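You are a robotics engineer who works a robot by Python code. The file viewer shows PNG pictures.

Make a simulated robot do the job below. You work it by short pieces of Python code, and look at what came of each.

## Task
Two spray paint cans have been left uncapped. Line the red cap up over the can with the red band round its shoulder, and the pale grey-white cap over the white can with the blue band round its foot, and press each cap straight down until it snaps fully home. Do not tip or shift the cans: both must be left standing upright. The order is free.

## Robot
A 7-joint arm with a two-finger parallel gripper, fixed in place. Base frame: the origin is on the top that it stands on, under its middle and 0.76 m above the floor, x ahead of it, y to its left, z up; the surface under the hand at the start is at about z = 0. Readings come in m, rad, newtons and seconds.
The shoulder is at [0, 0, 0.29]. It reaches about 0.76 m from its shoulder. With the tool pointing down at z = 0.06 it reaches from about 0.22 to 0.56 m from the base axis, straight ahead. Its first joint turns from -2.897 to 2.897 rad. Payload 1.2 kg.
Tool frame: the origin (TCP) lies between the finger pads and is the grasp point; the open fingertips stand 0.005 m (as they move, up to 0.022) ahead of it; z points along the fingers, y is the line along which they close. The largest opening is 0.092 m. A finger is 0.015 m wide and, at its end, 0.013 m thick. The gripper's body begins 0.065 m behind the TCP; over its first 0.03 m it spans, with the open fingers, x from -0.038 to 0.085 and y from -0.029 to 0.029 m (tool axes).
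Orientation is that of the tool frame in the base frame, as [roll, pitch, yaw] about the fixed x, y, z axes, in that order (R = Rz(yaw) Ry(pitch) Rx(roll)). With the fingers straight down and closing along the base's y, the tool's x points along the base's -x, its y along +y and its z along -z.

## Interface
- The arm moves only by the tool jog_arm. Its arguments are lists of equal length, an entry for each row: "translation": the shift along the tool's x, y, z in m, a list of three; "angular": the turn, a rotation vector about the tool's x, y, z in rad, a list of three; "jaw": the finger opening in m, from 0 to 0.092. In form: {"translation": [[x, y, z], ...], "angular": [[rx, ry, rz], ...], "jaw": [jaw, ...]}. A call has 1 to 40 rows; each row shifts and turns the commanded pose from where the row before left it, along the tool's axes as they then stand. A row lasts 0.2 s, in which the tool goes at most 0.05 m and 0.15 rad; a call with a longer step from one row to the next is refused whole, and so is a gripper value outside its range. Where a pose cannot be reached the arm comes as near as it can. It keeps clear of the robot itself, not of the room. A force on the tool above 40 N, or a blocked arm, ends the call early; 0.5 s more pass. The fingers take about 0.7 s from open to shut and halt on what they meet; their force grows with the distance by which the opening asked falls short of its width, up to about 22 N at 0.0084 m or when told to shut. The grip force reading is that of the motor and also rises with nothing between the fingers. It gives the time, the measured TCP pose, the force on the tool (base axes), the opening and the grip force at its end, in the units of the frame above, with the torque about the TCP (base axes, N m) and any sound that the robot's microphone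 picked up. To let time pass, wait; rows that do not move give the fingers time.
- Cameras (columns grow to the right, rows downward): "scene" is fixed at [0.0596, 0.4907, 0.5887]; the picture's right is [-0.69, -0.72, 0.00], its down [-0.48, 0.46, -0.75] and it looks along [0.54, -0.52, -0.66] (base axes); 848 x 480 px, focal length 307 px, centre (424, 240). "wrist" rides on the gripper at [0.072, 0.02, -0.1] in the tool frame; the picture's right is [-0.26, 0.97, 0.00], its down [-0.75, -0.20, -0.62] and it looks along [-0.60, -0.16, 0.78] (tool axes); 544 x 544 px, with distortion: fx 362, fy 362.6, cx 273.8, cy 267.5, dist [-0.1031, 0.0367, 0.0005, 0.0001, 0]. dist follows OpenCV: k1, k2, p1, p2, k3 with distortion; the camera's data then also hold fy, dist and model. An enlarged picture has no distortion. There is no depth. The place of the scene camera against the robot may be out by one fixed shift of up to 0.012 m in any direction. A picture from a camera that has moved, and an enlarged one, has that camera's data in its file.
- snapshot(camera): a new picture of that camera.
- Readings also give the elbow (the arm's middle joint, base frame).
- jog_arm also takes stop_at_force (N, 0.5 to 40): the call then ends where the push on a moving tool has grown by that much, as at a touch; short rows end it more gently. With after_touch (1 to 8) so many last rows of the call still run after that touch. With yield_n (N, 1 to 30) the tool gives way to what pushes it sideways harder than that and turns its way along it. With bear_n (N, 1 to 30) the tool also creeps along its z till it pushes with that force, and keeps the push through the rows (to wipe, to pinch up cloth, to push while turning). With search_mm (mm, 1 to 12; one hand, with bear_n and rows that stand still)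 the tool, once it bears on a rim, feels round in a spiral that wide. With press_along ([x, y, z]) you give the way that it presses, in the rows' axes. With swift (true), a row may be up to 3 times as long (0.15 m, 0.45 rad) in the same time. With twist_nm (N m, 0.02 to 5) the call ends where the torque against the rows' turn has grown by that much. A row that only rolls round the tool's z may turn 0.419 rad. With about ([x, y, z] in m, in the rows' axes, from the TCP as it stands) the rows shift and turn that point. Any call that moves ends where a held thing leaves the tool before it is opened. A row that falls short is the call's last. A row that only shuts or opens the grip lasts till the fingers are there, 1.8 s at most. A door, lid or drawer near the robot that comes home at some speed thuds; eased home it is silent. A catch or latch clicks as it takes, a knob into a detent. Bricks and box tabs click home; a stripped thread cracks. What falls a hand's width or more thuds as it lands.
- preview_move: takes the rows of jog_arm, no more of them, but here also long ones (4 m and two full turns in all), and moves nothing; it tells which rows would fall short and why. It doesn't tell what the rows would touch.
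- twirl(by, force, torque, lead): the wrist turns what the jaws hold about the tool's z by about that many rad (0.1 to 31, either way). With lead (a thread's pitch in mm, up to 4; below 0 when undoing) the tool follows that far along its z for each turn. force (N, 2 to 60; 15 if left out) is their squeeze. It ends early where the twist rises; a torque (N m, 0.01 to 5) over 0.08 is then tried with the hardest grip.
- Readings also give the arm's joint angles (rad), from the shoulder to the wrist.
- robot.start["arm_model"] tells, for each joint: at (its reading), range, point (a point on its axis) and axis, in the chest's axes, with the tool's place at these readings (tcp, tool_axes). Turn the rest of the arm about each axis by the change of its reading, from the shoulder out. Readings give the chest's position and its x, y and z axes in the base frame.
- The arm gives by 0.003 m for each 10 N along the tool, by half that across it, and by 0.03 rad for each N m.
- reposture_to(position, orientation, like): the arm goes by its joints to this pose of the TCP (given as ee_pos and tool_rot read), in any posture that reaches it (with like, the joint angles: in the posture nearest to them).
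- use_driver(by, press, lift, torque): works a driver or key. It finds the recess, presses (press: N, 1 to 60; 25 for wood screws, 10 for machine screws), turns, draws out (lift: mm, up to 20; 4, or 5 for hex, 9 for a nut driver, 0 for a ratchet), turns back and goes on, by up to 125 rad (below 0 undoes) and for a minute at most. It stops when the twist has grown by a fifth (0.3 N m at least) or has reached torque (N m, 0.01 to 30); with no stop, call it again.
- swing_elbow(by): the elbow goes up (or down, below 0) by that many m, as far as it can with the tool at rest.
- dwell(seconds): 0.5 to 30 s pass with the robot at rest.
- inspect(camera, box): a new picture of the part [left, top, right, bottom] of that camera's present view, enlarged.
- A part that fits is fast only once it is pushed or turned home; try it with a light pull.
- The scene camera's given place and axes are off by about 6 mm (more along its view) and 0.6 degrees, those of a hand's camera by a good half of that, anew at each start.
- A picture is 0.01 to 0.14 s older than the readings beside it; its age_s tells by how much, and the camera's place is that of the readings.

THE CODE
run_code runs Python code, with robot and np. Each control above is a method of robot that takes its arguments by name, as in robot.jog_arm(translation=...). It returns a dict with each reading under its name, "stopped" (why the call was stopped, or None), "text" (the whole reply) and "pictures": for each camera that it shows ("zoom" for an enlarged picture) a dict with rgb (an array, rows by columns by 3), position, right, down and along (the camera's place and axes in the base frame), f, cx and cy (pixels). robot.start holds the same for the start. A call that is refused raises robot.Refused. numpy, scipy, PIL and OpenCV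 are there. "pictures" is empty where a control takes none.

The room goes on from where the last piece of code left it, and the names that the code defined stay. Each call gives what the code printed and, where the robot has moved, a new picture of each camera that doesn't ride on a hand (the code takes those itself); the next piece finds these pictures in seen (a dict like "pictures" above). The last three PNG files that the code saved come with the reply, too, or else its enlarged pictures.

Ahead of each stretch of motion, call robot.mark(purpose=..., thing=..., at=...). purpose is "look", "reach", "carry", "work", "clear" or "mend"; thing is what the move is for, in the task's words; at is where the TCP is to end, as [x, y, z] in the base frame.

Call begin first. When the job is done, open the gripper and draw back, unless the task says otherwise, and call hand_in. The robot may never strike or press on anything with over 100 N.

Request:
begin()

```text
The code runs in /workdir/runs/start0.
t: 0.0
ee_pos: [0.2668, 0.1574, 0.402]
tool_rot: [3.14, 0.0, -3.141]
ft_force: [0.7, -0.2, -0.2]
moment: [0.01, 0.02, -0.03]
width: 0.0917
finger_force: 0.0
joint angles: [-0.501, 0.031, 0.035, 1.576, 0.028, 1.534, 0.508]
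elbow: [0.0344, 0.0182, 0.5788]
chest position: [-0.0006, -0.0009, 0.2893]
chest axes: [[1.0, 0.0, 0.0], [0.0, 1.0, 0.0], [0.0, 0.0, 1.0]]
at 0 s; pictures: scene
```

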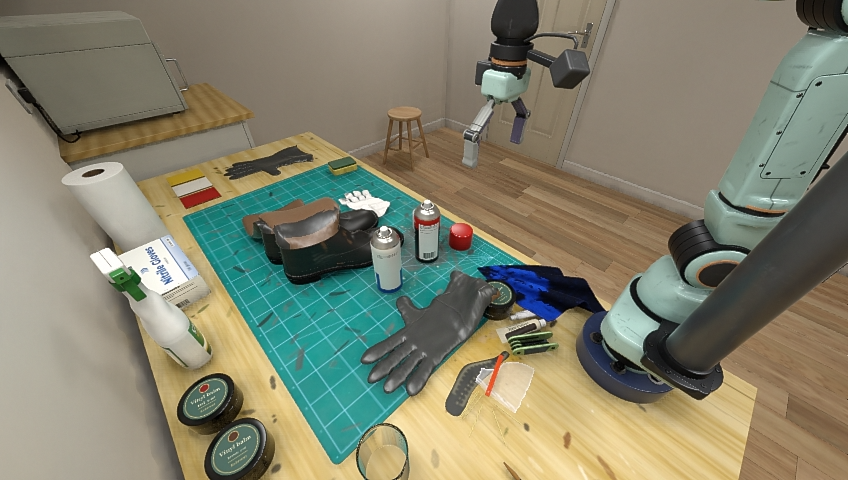

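```python
from PIL import Image
print(robot.start.keys())
print(robot.start['arm_model'])
s=robot.snapshot(camera='wrist')
print(s['text'])
w0=s['pictures']['wrist']
print({k:v for k,v in w0.items() if k!='rgb'})
Image.fromarray(w0['rgb']).resize((1088,1088),Image.LANCZOS).save('w0.png')
z=robot.inspect(camera='scene',box=[350,180,510,300])
z0=z['pictures']['zoom']
print({k:v for k,v in z0.items() if k!='rgb'}, z0['rgb'].shape)
Image.fromarray(z0['rgb']).save('z0.png')
sc=robot.start['pictures']['scene']
print({k:v for k,v in sc.items() if k!='rgb'})
```

```text
dict_keys(['stopped', 'text', 't', 'ee_pos', 'tool_rot', 'ft_force', 'moment', 'width', 'finger_force', 'joint angles', 'elbow', 'chest position', 'chest axes', 'pictures', 'arm_model'])
{'at': [-0.50091, 0.03194, 0.0356, 1.57586, 0.02862, 1.5338, 0.50772], 'range': [[-2.86234, 2.86234], [-1.46608, 2.05949], [-2.56563, 2.56563], [0.03491, 2.56563], [-1.46608, 1.46608], [-2.00713, 2.00713], [-3.00197, 3.00197]], 'point': [[0.0, 0.0, -0.1], [0.0, 0.0, 0.0], [0.0024, 0.0013, 0.087], [0.0339, 0.0198, 0.2889], [0.2204, 0.1306, 0.3109], [0.2675, 0.1569, 0.309], [0.2675, 0.1569, 0.239]], 'axis': [[0.0, 0.0, -1.0], [-0.4802, 0.8772, 0.0], [0.028, 0.0153, 0.9995], [-0.5111, 0.8595, 0.0011], [-0.0323, -0.0179, -0.9993], [-0.4862, 0.8738, 0.0001], [0.0, 0.0001, -1.0]], 'slides': [False, False, False, False, False, False, False], 'tcp': [0.2676, 0.1569, 0.113], 'tool_axes': [[-1.0, 0.0, 0.0], [0.0, 1.0, 0.0001], [0.0, 0.0001, -1.0]]}
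taken
{'position': array([0.1943, 0.1786, 0.5025]), 'right': array([ 2.634e-01,  9.647e-01, -4.000e-04]), 'down': array([ 0.7526, -0.2053,  0.6257]), 'along': array([ 0.6035, -0.1651, -0.7801]), 'f': 362.0, 'cx': 273.8, 'cy': 267.5, 'fy': 362.6, 'dist': array([-1.031e-01,  3.670e-02,  5.000e-04,  1.000e-04,  0.000e+00]), 'model': 'radial', 'age_s': 0.036}
{'position': array([0.0596, 0.4907, 0.5887]), 'right': array([-0.6939, -0.7201,  0.    ]), 'down': array([-0.4764,  0.4591, -0.7498]), 'along': array([ 0.5399, -0.5203, -0.6616]), 'f': 1226.8, 'cx': 400.0, 'cy': 240.0, 'age_s': 0.076} (480, 848, 3)
{'position': array([0.0596, 0.4907, 0.5887]), 'right': array([-0.6939, -0.7201,  0.    ]), 'down': array([-0.4764,  0.4591, -0.7498]), 'along': array([ 0.5399, -0.5203, -0.6616]), 'f': 306.7, 'cx': 424.0, 'cy': 240.0, 'age_s': 0.076}
at 0 s; pictures: w0.png, z0.png
```

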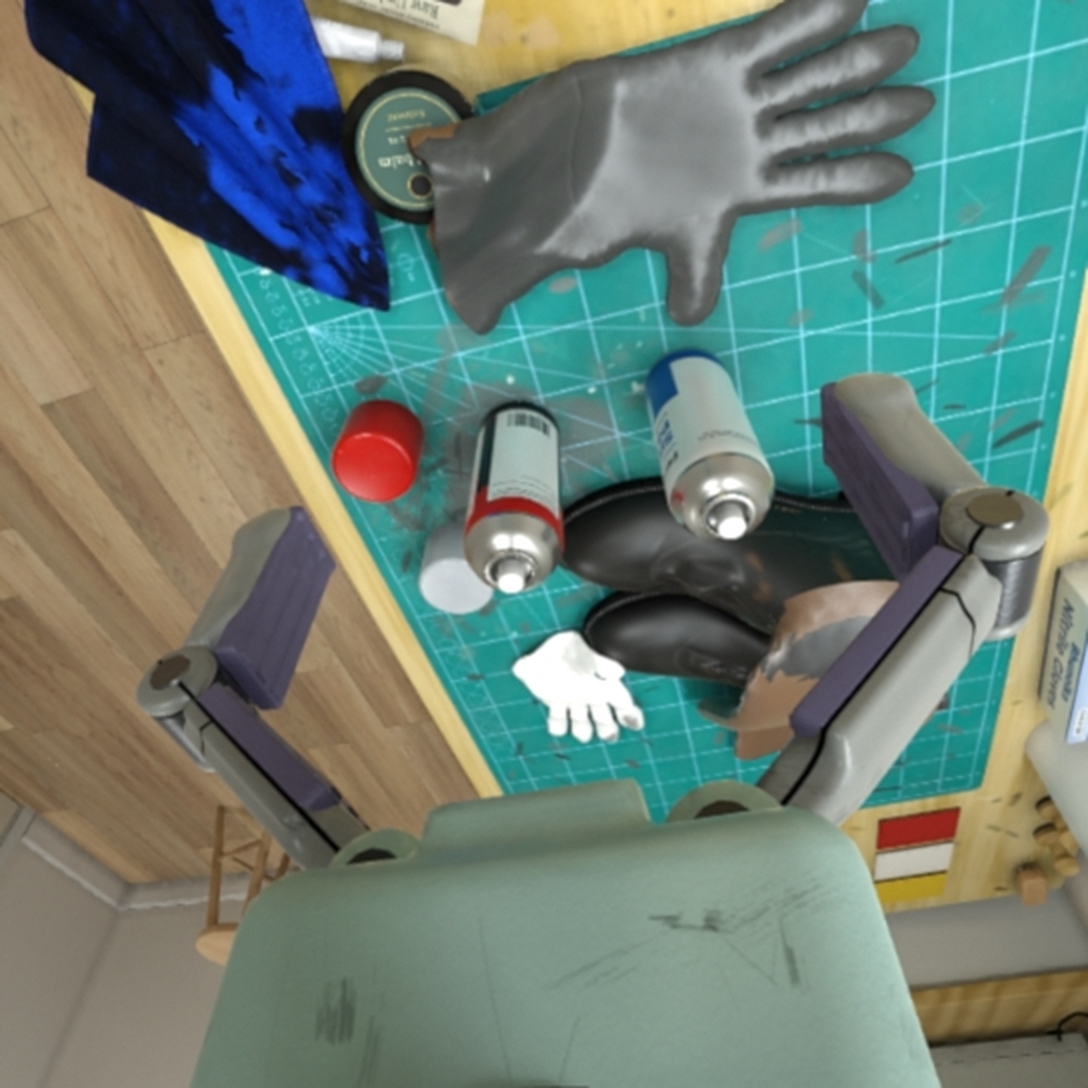

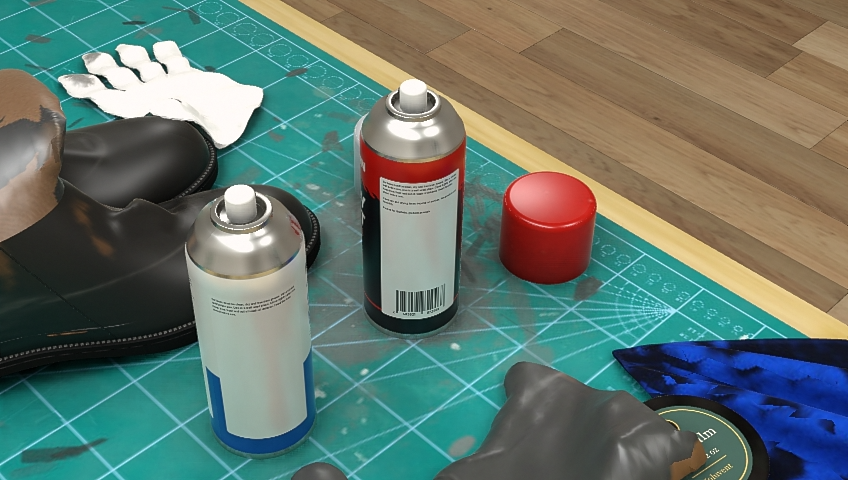

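```python
import cv2, pickle
def zoom(cam,box,name):
    p=robot.inspect(camera=cam,box=box)['pictures']['zoom']
    Image.fromarray(p['rgb']).save(name+'.png')
    print(name,{k:v for k,v in p.items() if k!='rgb'}, p['rgb'].shape)
    return p
wa=zoom('wrist',[155,185,295,325],'wa')
wb=zoom('wrist',[295,160,415,280],'wb')
sa=zoom('scene',[360,190,480,300],'sa')
```

```text
wa {'position': array([0.1943, 0.1786, 0.5025]), 'right': array([ 2.634e-01,  9.647e-01, -4.000e-04]), 'down': array([ 0.7526, -0.2053,  0.6257]), 'along': array([ 0.6035, -0.1651, -0.7801]), 'f': 1386.2, 'cx': 462.4, 'cy': 320.9, 'age_s': 0.036} (544, 544, 3)
wb {'position': array([0.1943, 0.1786, 0.5025]), 'right': array([ 2.634e-01,  9.647e-01, -4.000e-04]), 'down': array([ 0.7526, -0.2053,  0.6257]), 'along': array([ 0.6035, -0.1651, -0.7801]), 'f': 1594.8, 'cx': -93.5, 'cy': 486.4, 'age_s': 0.036} (544, 544, 3)
sa {'position': array([0.0596, 0.4907, 0.5887]), 'right': array([-0.6939, -0.7201,  0.    ]), 'down': array([-0.4764,  0.4591, -0.7498]), 'along': array([ 0.5399, -0.5203, -0.6616]), 'f': 1338.3, 'cx': 441.5, 'cy': 218.2, 'age_s': 0.076} (480, 848, 3)
at 0 s; pictures: wa.png, wb.png, sa.png
```

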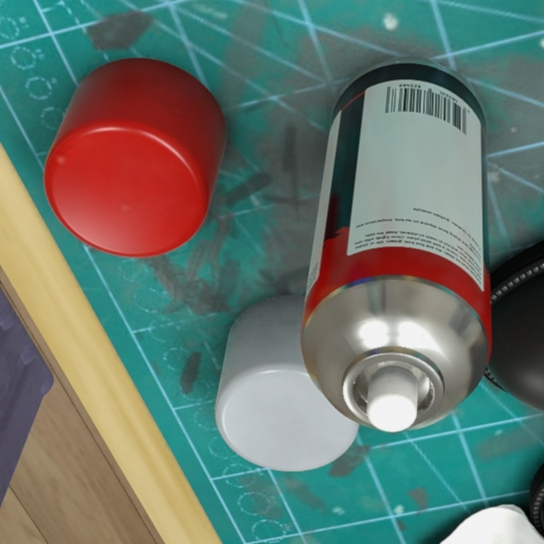

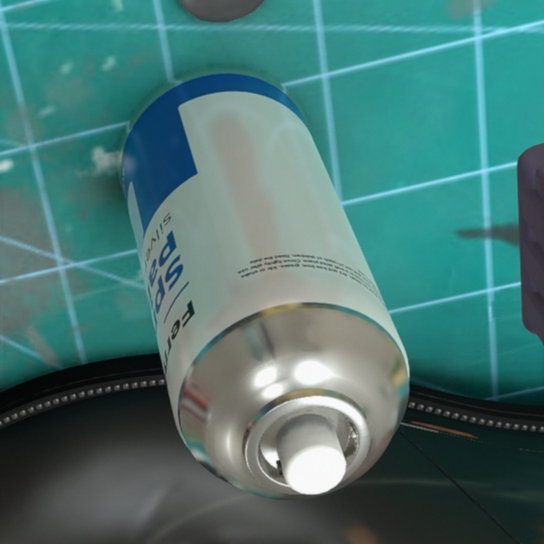

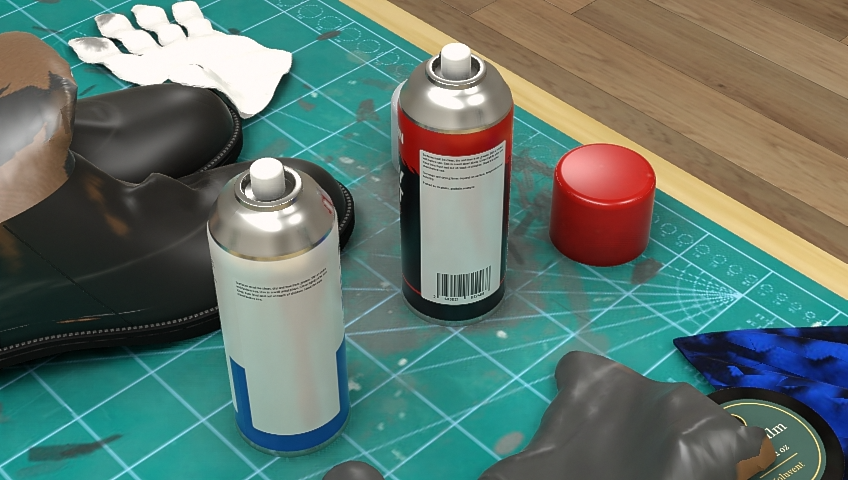

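```python
from scipy.optimize import least_squares
from scipy.spatial.transform import Rotation as Rot
def ray(p,u,v):
    if 'dist' in p:
        K=np.array([[p['f'],0,p['cx']],[0,p['fy'],p['cy']],[0,0,1]])
        x,y=cv2.undistortPoints(np.array([[[u,v]]],float),K,np.array(p['dist']))[0,0]
    else:
        x,y=(u-p['cx'])/p['f'],(v-p['cy'])/p['f']
    d=p['along']+x*p['right']+y*p['down']
    return np.array(p['position']),d/np.linalg.norm(d)
def proj(p,X):
    X=np.atleast_2d(X)-p['position']
    x=X@p['right']/(X@p['along']);y=X@p['down']/(X@p['along'])
    if 'dist' in p:
        k1,k2,p1,p2,k3=p['dist'];r2=x*x+y*y;g=1+k1*r2+k2*r2*r2
        x,y=x*g+2*p1*x*y+p2*(r2+2*x*x),y*g+p1*(r2+2*y*y)+2*p2*x*y
    return np.c_[p['cx']+p['f']*x,p['cy']+p.get('fy',p['f'])*y]
def tri(*rs):
    A=np.zeros((3,3));b=np.zeros(3)
    for o,d in rs:
        M=np.eye(3)-np.outer(d,d);A+=M;b+=M@o
    X=np.linalg.solve(A,b)
    return X,[np.linalg.norm(np.cross(X-o,d)) for o,d in rs]
def onz(p,u,v,z):
    o,d=ray(p,u,v);return o+d*(z-o[2])/d[2]
np.set_printoptions(precision=4,suppress=True)
print('red nozzle',tri(ray(wa,391.5,412),ray(sa,456,51)))
print('white nozzle',tri(ray(wb,315.5,469),ray(sa,266,168)))
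print('red cap top',tri(ray(wa,127,192),ray(sa,605,173)))
print('pale top',onz(wa,287,420,0.05))
```

```text
red nozzle (array([0.4686, 0.0826, 0.1912]), [np.float64(0.003768878973382131), np.float64(0.003768878973382141)])
white nozzle (array([0.4623, 0.2131, 0.1902]), [np.float64(0.003858229609201011), np.float64(0.003858229609200905)])
red cap top (array([ 0.439 , -0.016 ,  0.0717]), [np.float64(0.0030117464700952705), np.float64(0.003011746470095225)])
pale top [ 0.5783 -0.0071  0.05  ]
at 0 s; pictures: none, as the robot has not moved
```

```python
def show(p,name,scale=2,curves=[],pts=[],crop=None,grid=0):
    im=cv2.resize(p['rgb'],None,fx=scale,fy=scale,interpolation=cv2.INTER_CUBIC)
    im=np.ascontiguousarray(im)
    for c in curves:
        uv=(proj(p,c)+0.5)*scale-0.5
        for q in uv: cv2.circle(im,(int(round(q[0])),int(round(q[1]))),1,(255,255,0),-1)
    for q in pts:
        cv2.drawMarker(im,(int(round((q[0]+.5)*scale-.5)),int(round((q[1]+.5)*scale-.5))),(255,0,255),cv2.MARKER_CROSS,8,1)
    if crop is not None:
        l,t,r,b=[int(c*scale) for c in crop];im=im[t:b,l:r]
    Image.fromarray(im).save(name+'.png')
def circ(x,y,z,r,n=72):
    a=np.linspace(0,2*np.pi,n,endpoint=False)
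    return np.c_[x+r*np.cos(a),y+r*np.sin(a),np.full(n,z)]
s_cap=zoom('scene',[425,205,495,285],'s_cap')
s_red=zoom('scene',[392,192,462,272],'s_red')
s_wh=zoom('scene',[352,220,422,300],'s_wh')
show(s_red,'s_red');show(s_wh,'s_wh');show(wa,'wa')
```

```text
s_cap {'position': array([0.0596, 0.4907, 0.5887]), 'right': array([-0.6939, -0.7201,  0.    ]), 'down': array([-0.4764,  0.4591, -0.7498]), 'along': array([ 0.5399, -0.5203, -0.6616]), 'f': 1840.2, 'cx': 208.0, 'cy': 210.0, 'age_s': 0.076} (480, 848, 3)
s_red {'position': array([0.0596, 0.4907, 0.5887]), 'right': array([-0.6939, -0.7201,  0.    ]), 'down': array([-0.4764,  0.4591, -0.7498]), 'along': array([ 0.5399, -0.5203, -0.6616]), 'f': 1840.2, 'cx': 406.0, 'cy': 288.0, 'age_s': 0.076} (480, 848, 3)
s_wh {'position': array([0.0596, 0.4907, 0.5887]), 'right': array([-0.6939, -0.7201,  0.    ]), 'down': array([-0.4764,  0.4591, -0.7498]), 'along': array([ 0.5399, -0.5203, -0.6616]), 'f': 1840.2, 'cx': 646.0, 'cy': 120.0, 'age_s': 0.076} (480, 848, 3)
at 0 s; pictures: s_red.png, s_wh.png, wa.png
```

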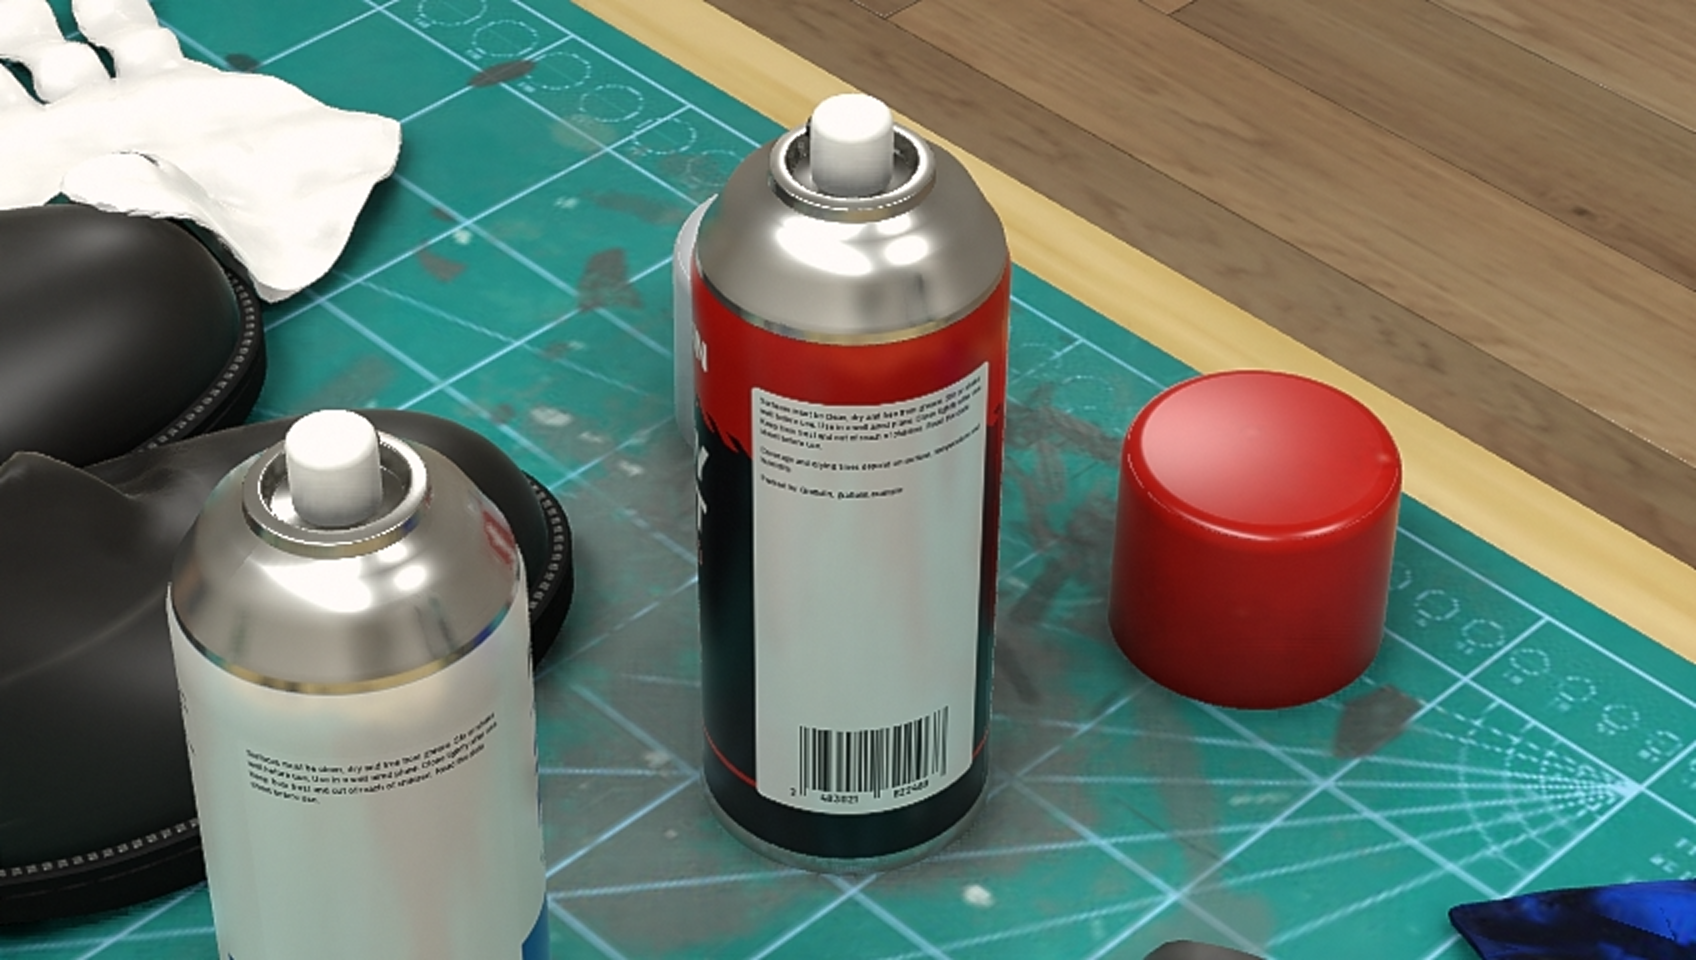

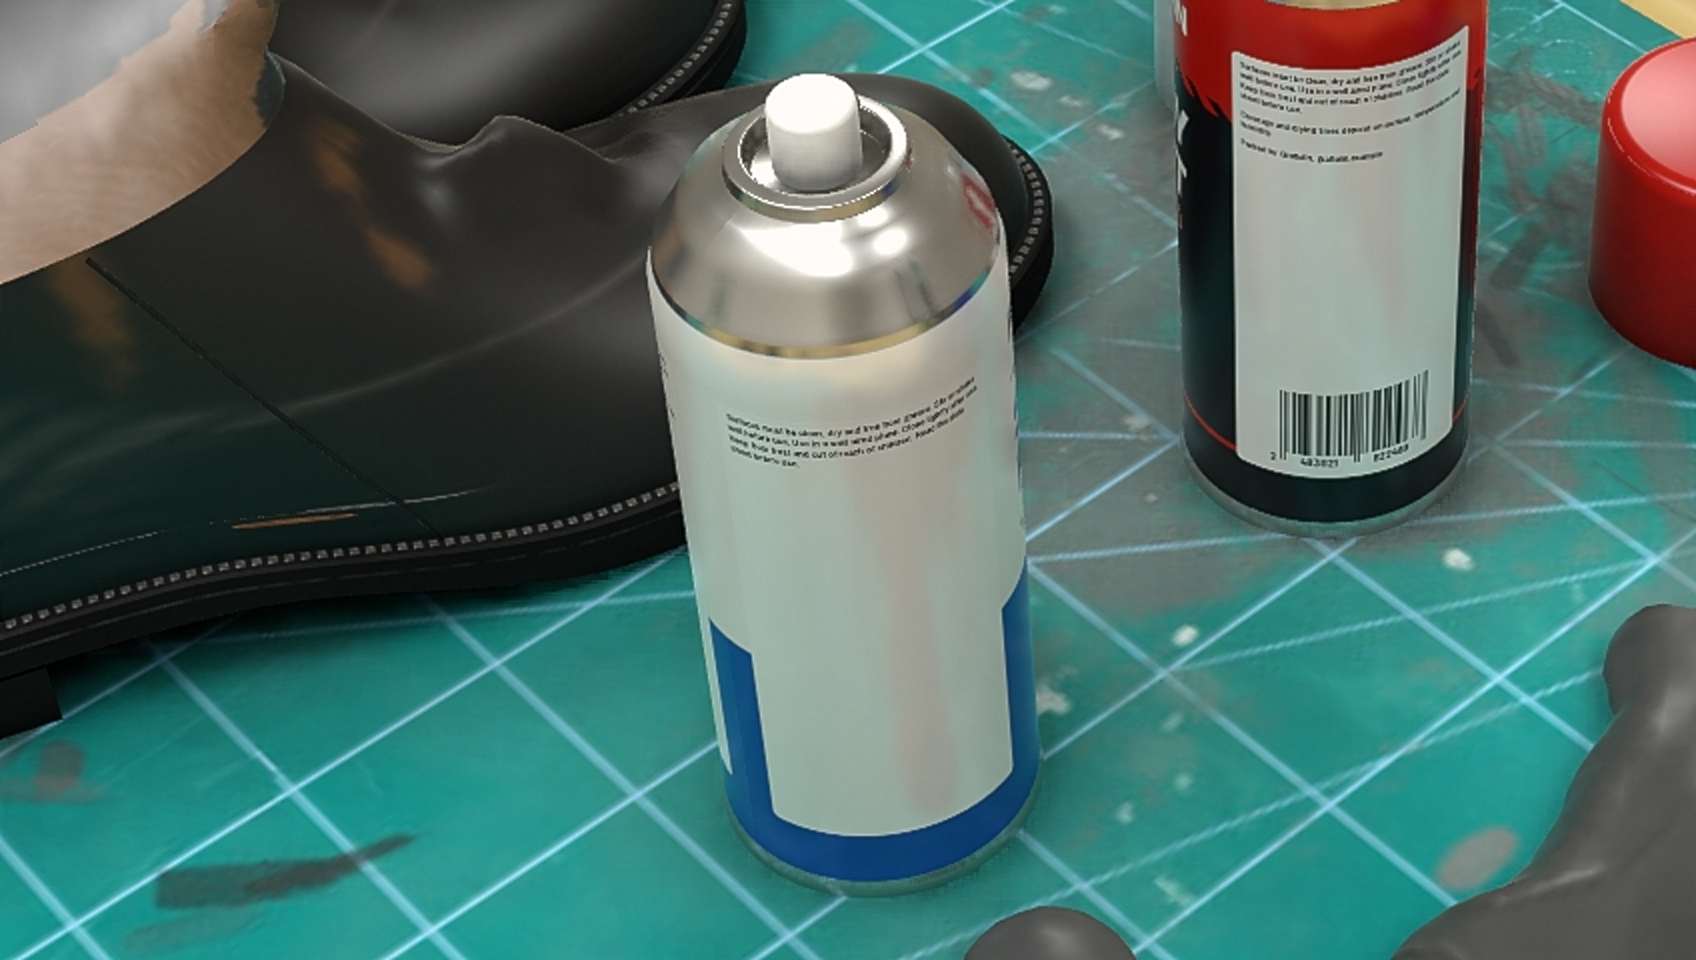

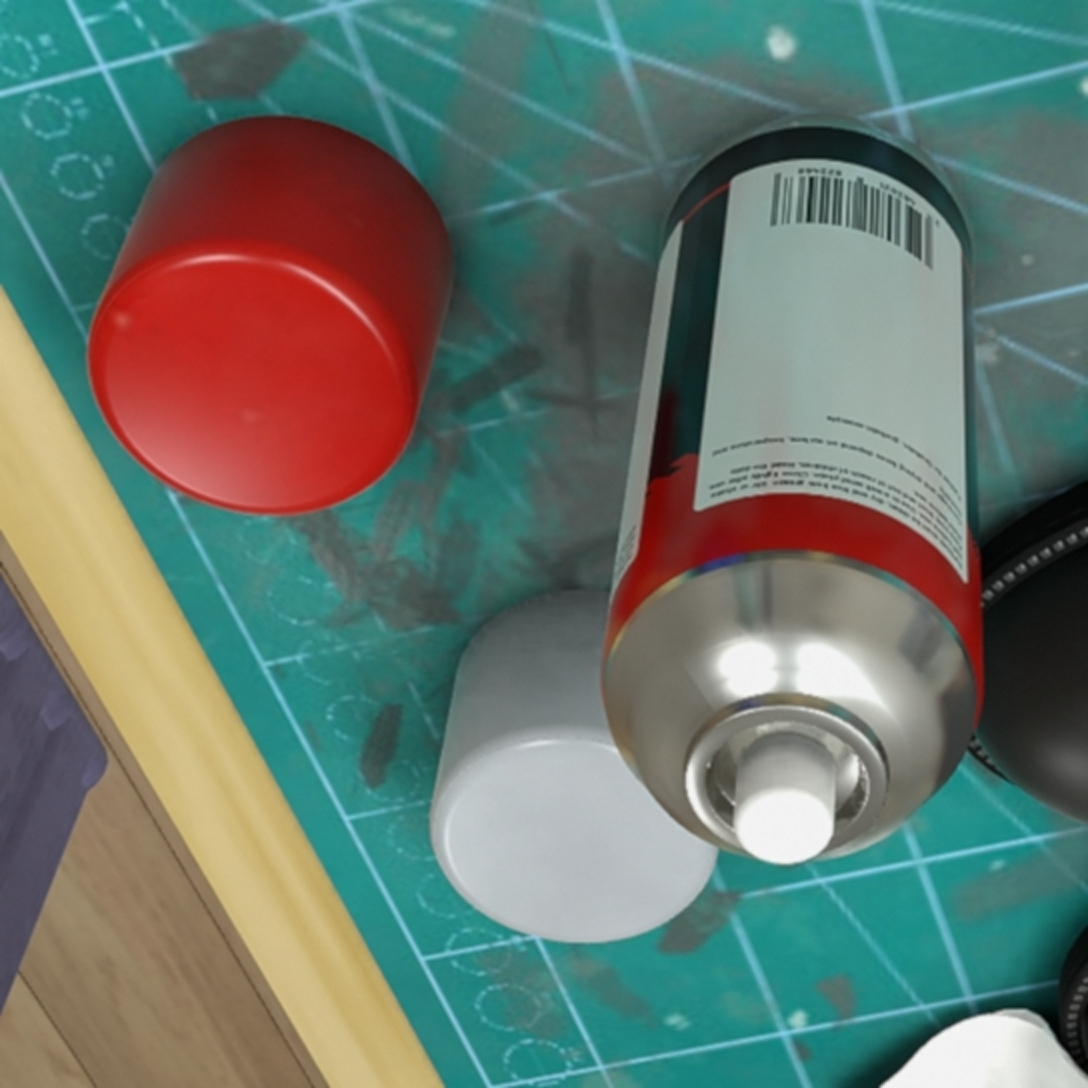

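```python
h=lambda u,v,s=2:((u+.5)/s-.5,(v+.5)/s-.5)
print('spot',tri(ray(wa,*h(780,42)),ray(s_red,*h(976,895))))
print('spot2',tri(ray(wa,*h(797,1020)),ray(s_red,*h(461,238))))
print('splotch',tri(ray(wa,*h(240,62)),ray(s_red,*h(1378,720))))
def ortho(p,z,x0=0.25,x1=0.7,y0=-0.15,y1=0.45,res=0.0006):
    xs=np.arange(x1,x0,-res);ys=np.arange(y1,y0,-res)
    Y,X=np.meshgrid(ys,xs)
    uv=proj(p,np.c_[X.ravel(),Y.ravel(),np.full(X.size,z)]).astype(np.float32)
    return cv2.remap(p['rgb'],uv[:,0].reshape(X.shape),uv[:,1].reshape(X.shape),cv2.INTER_CUBIC)
sb=zoom('scene',[260,170,540,380],'sb')
wc=zoom('wrist',[100,20,500,420],'wc')
Image.fromarray(ortho(sb,0.003)).save('o_s.png');Image.fromarray(ortho(wc,0.003)).save('o_w.png')
```

```text
spot (array([0.4226, 0.089 , 0.0196]), [np.float64(0.003102208870623091), np.float64(0.003102208870623125)])
spot2 (array([0.6899, 0.0099, 0.0102]), [np.float64(0.0028610578578836397), np.float64(0.0028610578578835842)])
splotch (array([ 0.3961, -0.0101,  0.0246]), [np.float64(0.0019898344789428903), np.float64(0.0019898344789428504)])
sb {'position': array([0.0596, 0.4907, 0.5887]), 'right': array([-0.6939, -0.7201,  0.    ]), 'down': array([-0.4764,  0.4591, -0.7498]), 'along': array([ 0.5399, -0.5203, -0.6616]), 'f': 701.0, 'cx': 478.9, 'cy': 160.0, 'age_s': 0.076} (480, 848, 3)
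wc {'position': array([0.1943, 0.1786, 0.5025]), 'right': array([ 0.2634,  0.9647, -0.0004]), 'down': array([ 0.7526, -0.2053,  0.6257]), 'along': array([ 0.6035, -0.1651, -0.7801]), 'f': 461.0, 'cx': 235.3, 'cy': 338.6, 'age_s': 0.036} (544, 544, 3)
at 0 s; pictures: wc.png, o_s.png, o_w.png
```

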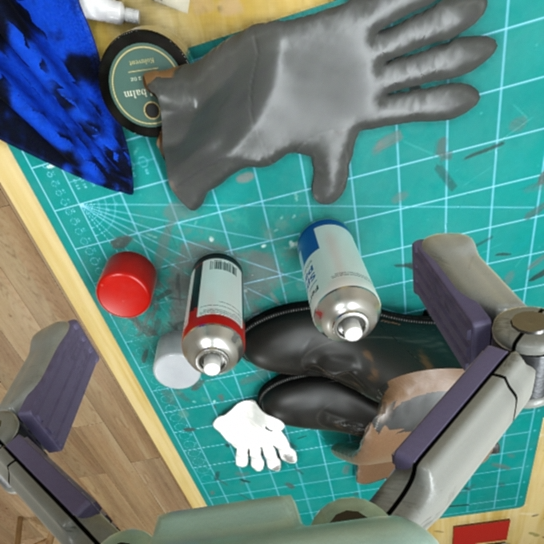

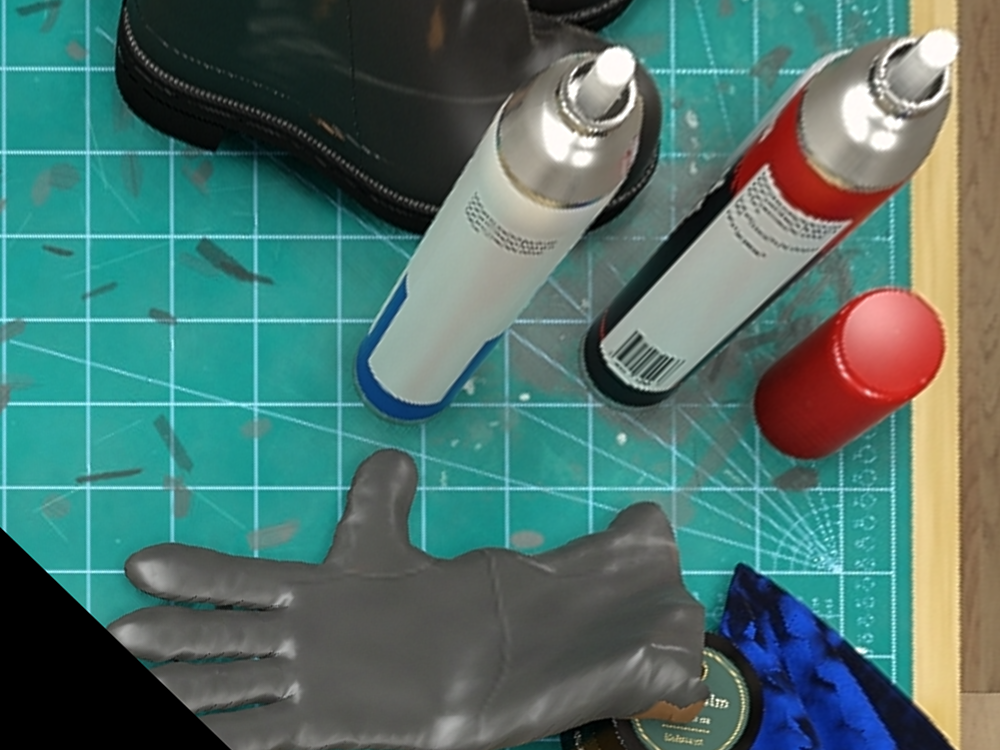

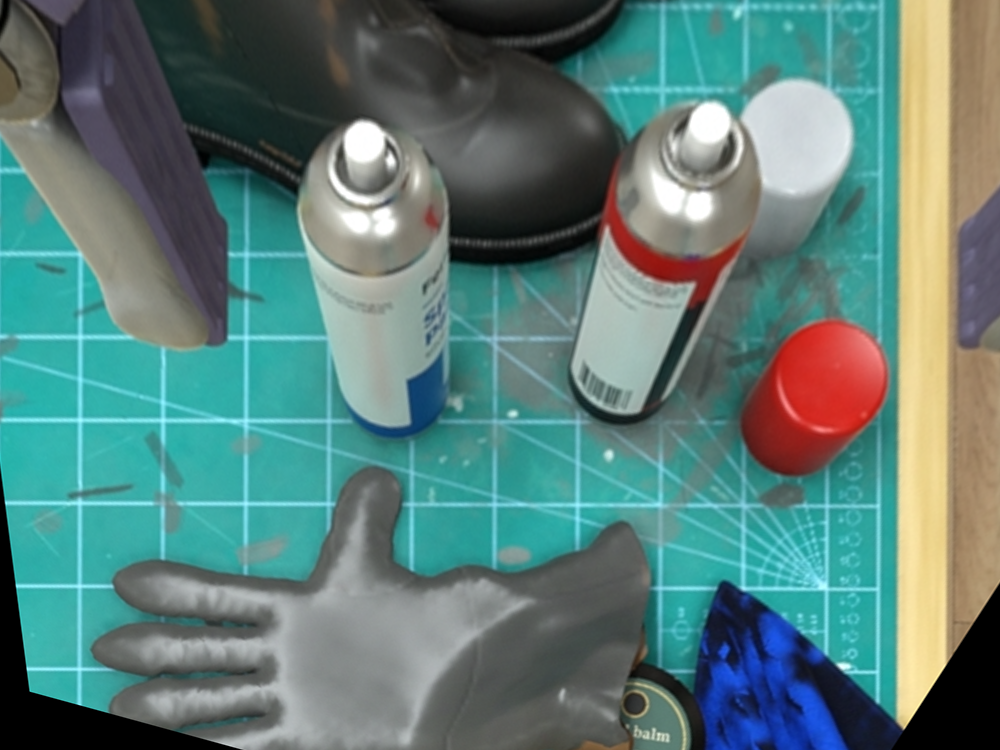

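```python
from scipy.ndimage import map_coordinates
def camR(p):
    R=np.c_[p['right'],p['down'],p['along']]
    U,_,Vt=np.linalg.svd(R);return U@Vt
def withpose(p,R,t):
    q=dict(p);q['right'],q['down'],q['along']=R[:,0],R[:,1],R[:,2];q['position']=np.array(t);return q
def pert(p,d):
    R=camR(p)
    return withpose(p,R@Rot.from_rotvec(d[3:6]).as_matrix(),p['position']+R@d[:3])
def mat2base(P,m):
    c,s=np.cos(m[3]),np.sin(m[3])
    return np.c_[m[0]+c*P[:,0]-s*P[:,1],m[1]+s*P[:,0]+c*P[:,1],np.full(len(P),m[2])]
def gridpts(p,m,half=0.004):
    rgb=p['rgb'].astype(float);H,W=rgb.shape[:2]
    out=[]
    ts=np.linspace(-half,half,41);al=np.linspace(-0.002,0.002,7)
    for ax in (0,1):
        for i in (range(-1,11) if ax==0 else range(0,12)):
            for s in np.arange(-0.05,0.56,0.005):
                fr=(s/0.05)%1
                if fr<0.09 or fr>0.91: continue
                T,A=np.meshgrid(ts,al)
                P=np.c_[i*0.05+T.ravel(),s+A.ravel()]
                if ax==1:P=P[:,::-1]
                B=mat2base(P,m)
                if ((B-p['position'])@p['along']).min()<0.03: continue
                dd=(B[0]-p['position']);
                if dd@p['along']/np.linalg.norm(dd)<0.6: continue
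                uv=proj(p,B)
                if uv.min()<2 or uv[:,0].max()>W-3 or uv[:,1].max()>H-3: continue
                pr=np.stack([map_coordinates(rgb[...,c],[uv[:,1],uv[:,0]],order=1).reshape(T.shape).mean(0) for c in range(3)],1)
                e1,e2=pr[:3].mean(0),pr[-3:].mean(0)
                if not all(e[1]-e[0]>25 and e[2]-e[0]>20 and e[1]>=e[2]-8 for e in (e1,e2)): continue
                g=pr[:,2]+pr[:,0];g=g-np.linspace(g[:3].mean(),g[-3:].mean(),len(g))
                k=g.argmax()
                if g[k]<45 or k<6 or k>34 or abs(e1-e2).max()>25: continue
                w=np.clip(g-0.4*g[k],0,None)
                t=(w*ts).sum()/w.sum()
                if np.sqrt((w*(ts-t)**2).sum()/w.sum())>0.001: continue
                Q=np.array([[i*0.05+t,s]])
                if ax==1:Q=Q[:,::-1]
                out.append((ax,i*0.05,*proj(p,mat2base(Q,m))[0]))
    return np.array(out)
def rays(p,uv):
    uv=np.array(uv,float)
    if 'dist' in p:
        K=np.array([[p['f'],0,p['cx']],[0,p['fy'],p['cy']],[0,0,1]])
        xy=cv2.undistortPointsIter(uv.reshape(-1,1,2),K,np.array(p['dist']),None,None,(3,50,1e-9))[:,0]
    else: xy=(uv-[p['cx'],p['cy']])/p['f']
    return p['along']+xy[:,:1]*p['right']+xy[:,1:]*p['down']
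def gridres(p,g,m):
    d=rays(p,g[:,2:4]);k=(m[2]-p['position'][2])/d[:,2]
    B=p['position']+d*k[:,None]
    c,s=np.cos(m[3]),np.sin(m[3]);dx,dy=B[:,0]-m[0],B[:,1]-m[1]
    P=np.c_[c*dx+s*dy,-s*dx+c*dy]
    return (np.where(g[:,0]==0,P[:,0],P[:,1])-g[:,1])
mw=np.array([0.3475,-0.0465,0.003,0.0]);ms=np.array([0.357,-0.052,0.003,0.0])
def fitcam(p,m,d0=np.zeros(6)):
    d=d0.copy()
    for it in range(2):
        g=gridpts(pert(p,d),m)
        r=least_squares(lambda d:gridres(pert(p,d),g,m)/0.0002,d,loss='cauchy',x_scale=0.01);d=r.x
    print(len(g),d,np.median(abs(r.fun))*0.2,'mm')
    return d,g
dw,gw=fitcam(wc,mw);dw0,gw0=fitcam(w0,mw);ds,gs=fitcam(sb,ms)
print(pert(wc,dw)['position'],pert(w0,dw0)['position'],pert(sb,ds)['position'])
```

```text
572 [-0.0009  0.0019 -0.0016  0.0023  0.0025 -0.003 ] 0.03767691674447238 mm
512 [-0.0005  0.0019 -0.0019  0.0018  0.0022 -0.003 ] 0.06782693558367997 mm
882 [-0.0028  0.006   0.0026  0.0058  0.0019 -0.0005] 0.030669403720373634 mm
[0.1945 0.1776 0.505 ] [0.1944 0.178  0.5052] [0.06   0.4941 0.5824]
at 0 s; pictures: none, as the robot has not moved
```

```python
def fix(p):
    if not p.get('fixed'):
        p['cx']-=0.5;p['cy']-=0.5;p['fixed']=True
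    return p
for p in (w0,wa,wb,wc,sa,sb,s_cap,s_red,s_wh):fix(p)
dw,gw=fitcam(wc,mw);dw0,gw0=fitcam(w0,mw)
ds,gs=fitcam(sb,ms)
ds[:3]+=camR(sb).T@(mw-ms)[:3]
ds,gs=fitcam(sb,mw,ds)
WA,WB=pert(wa,dw),pert(wb,dw);SR,SW=pert(s_red,ds),pert(s_wh,ds)
print('spot',tri(ray(WA,*h(780,42)),ray(SR,*h(976,895))))
print('red nozzle',tri(ray(WA,*h(783,824)),ray(SR,*h(852,118))))
print('white nozzle',tri(ray(WB,315.5,469),ray(SW,*h(811,102))))
print('red cap top',tri(ray(WA,*h(254,384)),ray(SR,*h(1263,450))))
def fitcirc(obs,x0,fixr=None,fixz=None):
    def f(x):
        r=[]
        z=x[2] if fixz is None else fixz; R=x[3] if fixr is None else fixr
        for p,uv in obs:
            d=rays(p,uv);B=p['position']+d*((z-p['position'][2])/d[:,2])[:,None]
            r+=list(np.hypot(B[:,0]-x[0],B[:,1]-x[1])-R)
        return np.array(r)*1000
    r=least_squares(f,x0);return r.x,np.abs(r.fun).max().round(2)
H2=lambda L:[h(*q) for q in L]
print('red cap base',fitcirc([(WA,H2([(275,115),(200,132),(350,131),(420,185),(450,245)])),(SR,H2([(1250,709),(1170,690),(1330,690),(1120,645),(1376,648)]))],[.44,-.02,.003,.03]))
print('red shoulder (label top)',fitcirc([(WA,H2([(785,550),(700,565),(880,570),(630,620),(950,625)])),(SR,H2([(850,345),(770,333),(940,329),(710,295),(995,290)]))],[.47,.08,.15,.03]))
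print('red valve rim',fitcirc([(WA,H2([(686,775),(888,780),(785,705)])),(SR,H2([(770,160),(935,160),(852,211)]))],[.47,.08,.15,.015]))
show(wb,'wb')
```

```text
579 [-0.0011  0.0019 -0.0017  0.0031  0.0018 -0.0031] 0.03423707740601856 mm
515 [-0.0008  0.0019 -0.0019  0.0031  0.0014 -0.0032] 0.0645436853088377 mm
879 [-0.003   0.0061  0.0027  0.0066  0.0015 -0.0005] 0.02255615634111363 mm
878 [-0.0004  0.0132 -0.0053  0.0066  0.0015 -0.0005] 0.022614960951655716 mm
spot (array([0.4274, 0.0849, 0.0029]), [np.float64(0.0003429617171871149), np.float64(0.00034296171718708606)])
red nozzle (array([0.4749, 0.0785, 0.1796]), [np.float64(0.00018839964162592246), np.float64(0.0001883996416258505)])
white nozzle (array([0.4667, 0.2135, 0.18  ]), [np.float64(0.00018619193903048796), np.float64(0.00018619193903038372)])
red cap top (array([ 0.4451, -0.0243,  0.0561]), [np.float64(0.0001652923091906143), np.float64(0.00016529230919062838)])
red cap base (array([ 0.4467, -0.0258,  0.0038,  0.0319]), np.float64(0.91))
red shoulder (label top) (array([0.4758, 0.0781, 0.1473, 0.0312]), np.float64(0.33))
red valve rim (array([-322.5594,  175.8823,    0.1742,  367.7638]), np.float64(11.54))
at 0 s; pictures: wb.png
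```

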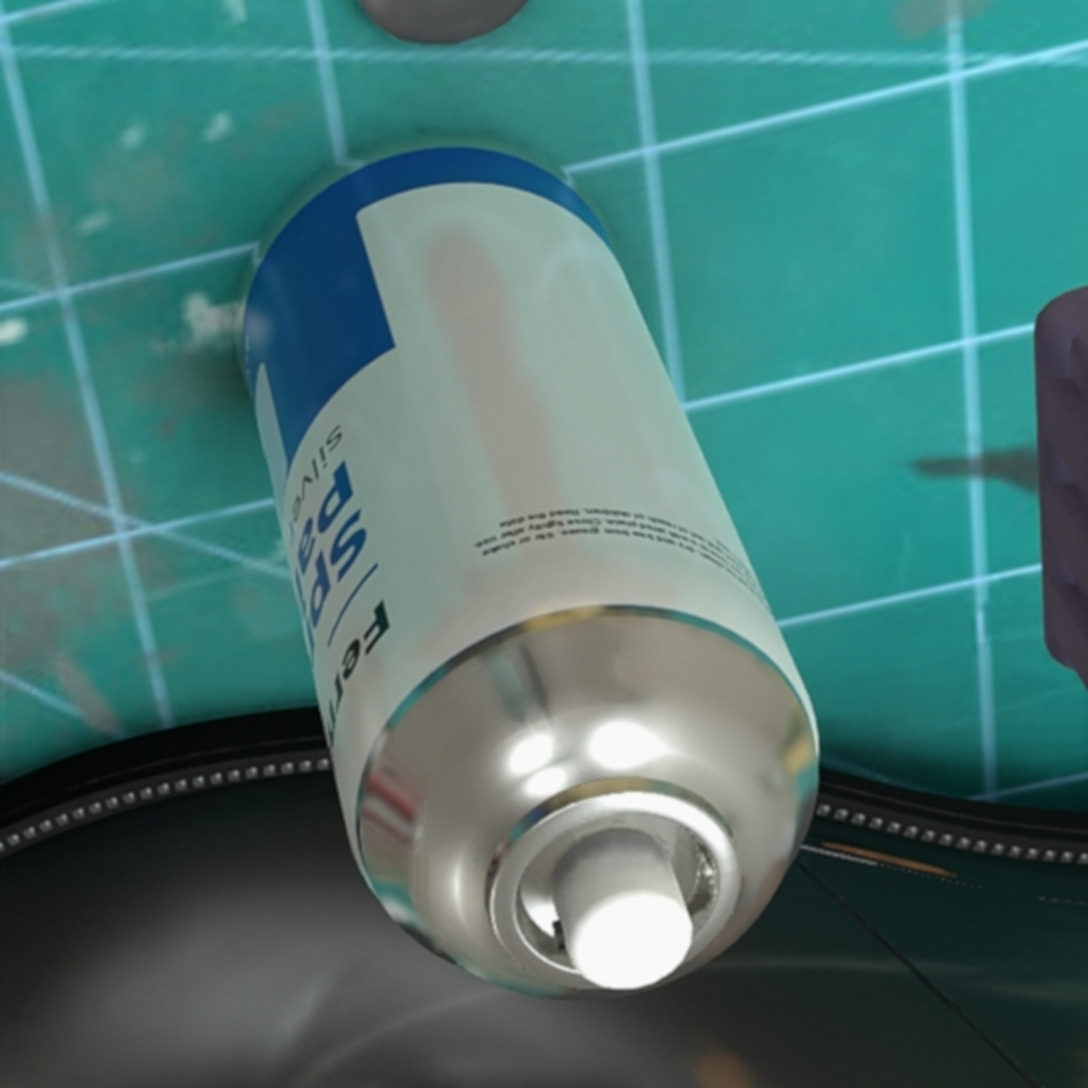

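```python
print('white shoulder',fitcirc([(WB,H2([(610,604),(520,623),(700,620),(400,708),(360,800),(790,700)])),(SW,H2([(820,359),(730,346),(920,337),(670,305),(980,290)]))],[.467,.21,.147,.031]))
print('pale top',fitcirc([(WA,H2([(431,825),(450,880),(500,923),(585,942),(660,920),(705,878)]))],[.57,-.01,.052,.03],fixz=0.052))
print('red top',fitcirc([(WA,H2([(89,360),(110,435),(180,493),(275,514),(360,490),(410,430)])),(SR,H2([(1265,370),(1190,383),(1340,386),(1390,428),(1135,420)]))],[.445,-.025,.052,.03]))
def canc(x,y): return [circ(x,y,.003,.031),circ(x,y,.1473,.0312),circ(x,y,.168,.016,36),circ(x,y,.179,.0075,24)]
def capc(x,y): return [circ(x,y,.003,.0315),circ(x,y,.052,.0305)]
cs=canc(.4755,.0782)+canc(.467,.2135)+capc(.4462,-.0252)+capc(.5775,-.0072)
show(WA,'wa',curves=cs);show(SR,'s_red',curves=cs);show(WB,'wb',curves=cs)
```

```text
white shoulder (array([0.4673, 0.2131, 0.1464, 0.0303]), np.float64(0.39))
pale top (array([ 0.5774, -0.0071,  0.052 ,  0.0309]), np.float64(0.58))
red top (array([ 0.4461, -0.0263,  0.0532,  0.0313]), np.float64(1.06))
at 0 s; pictures: wa.png, s_red.png, wb.png
```

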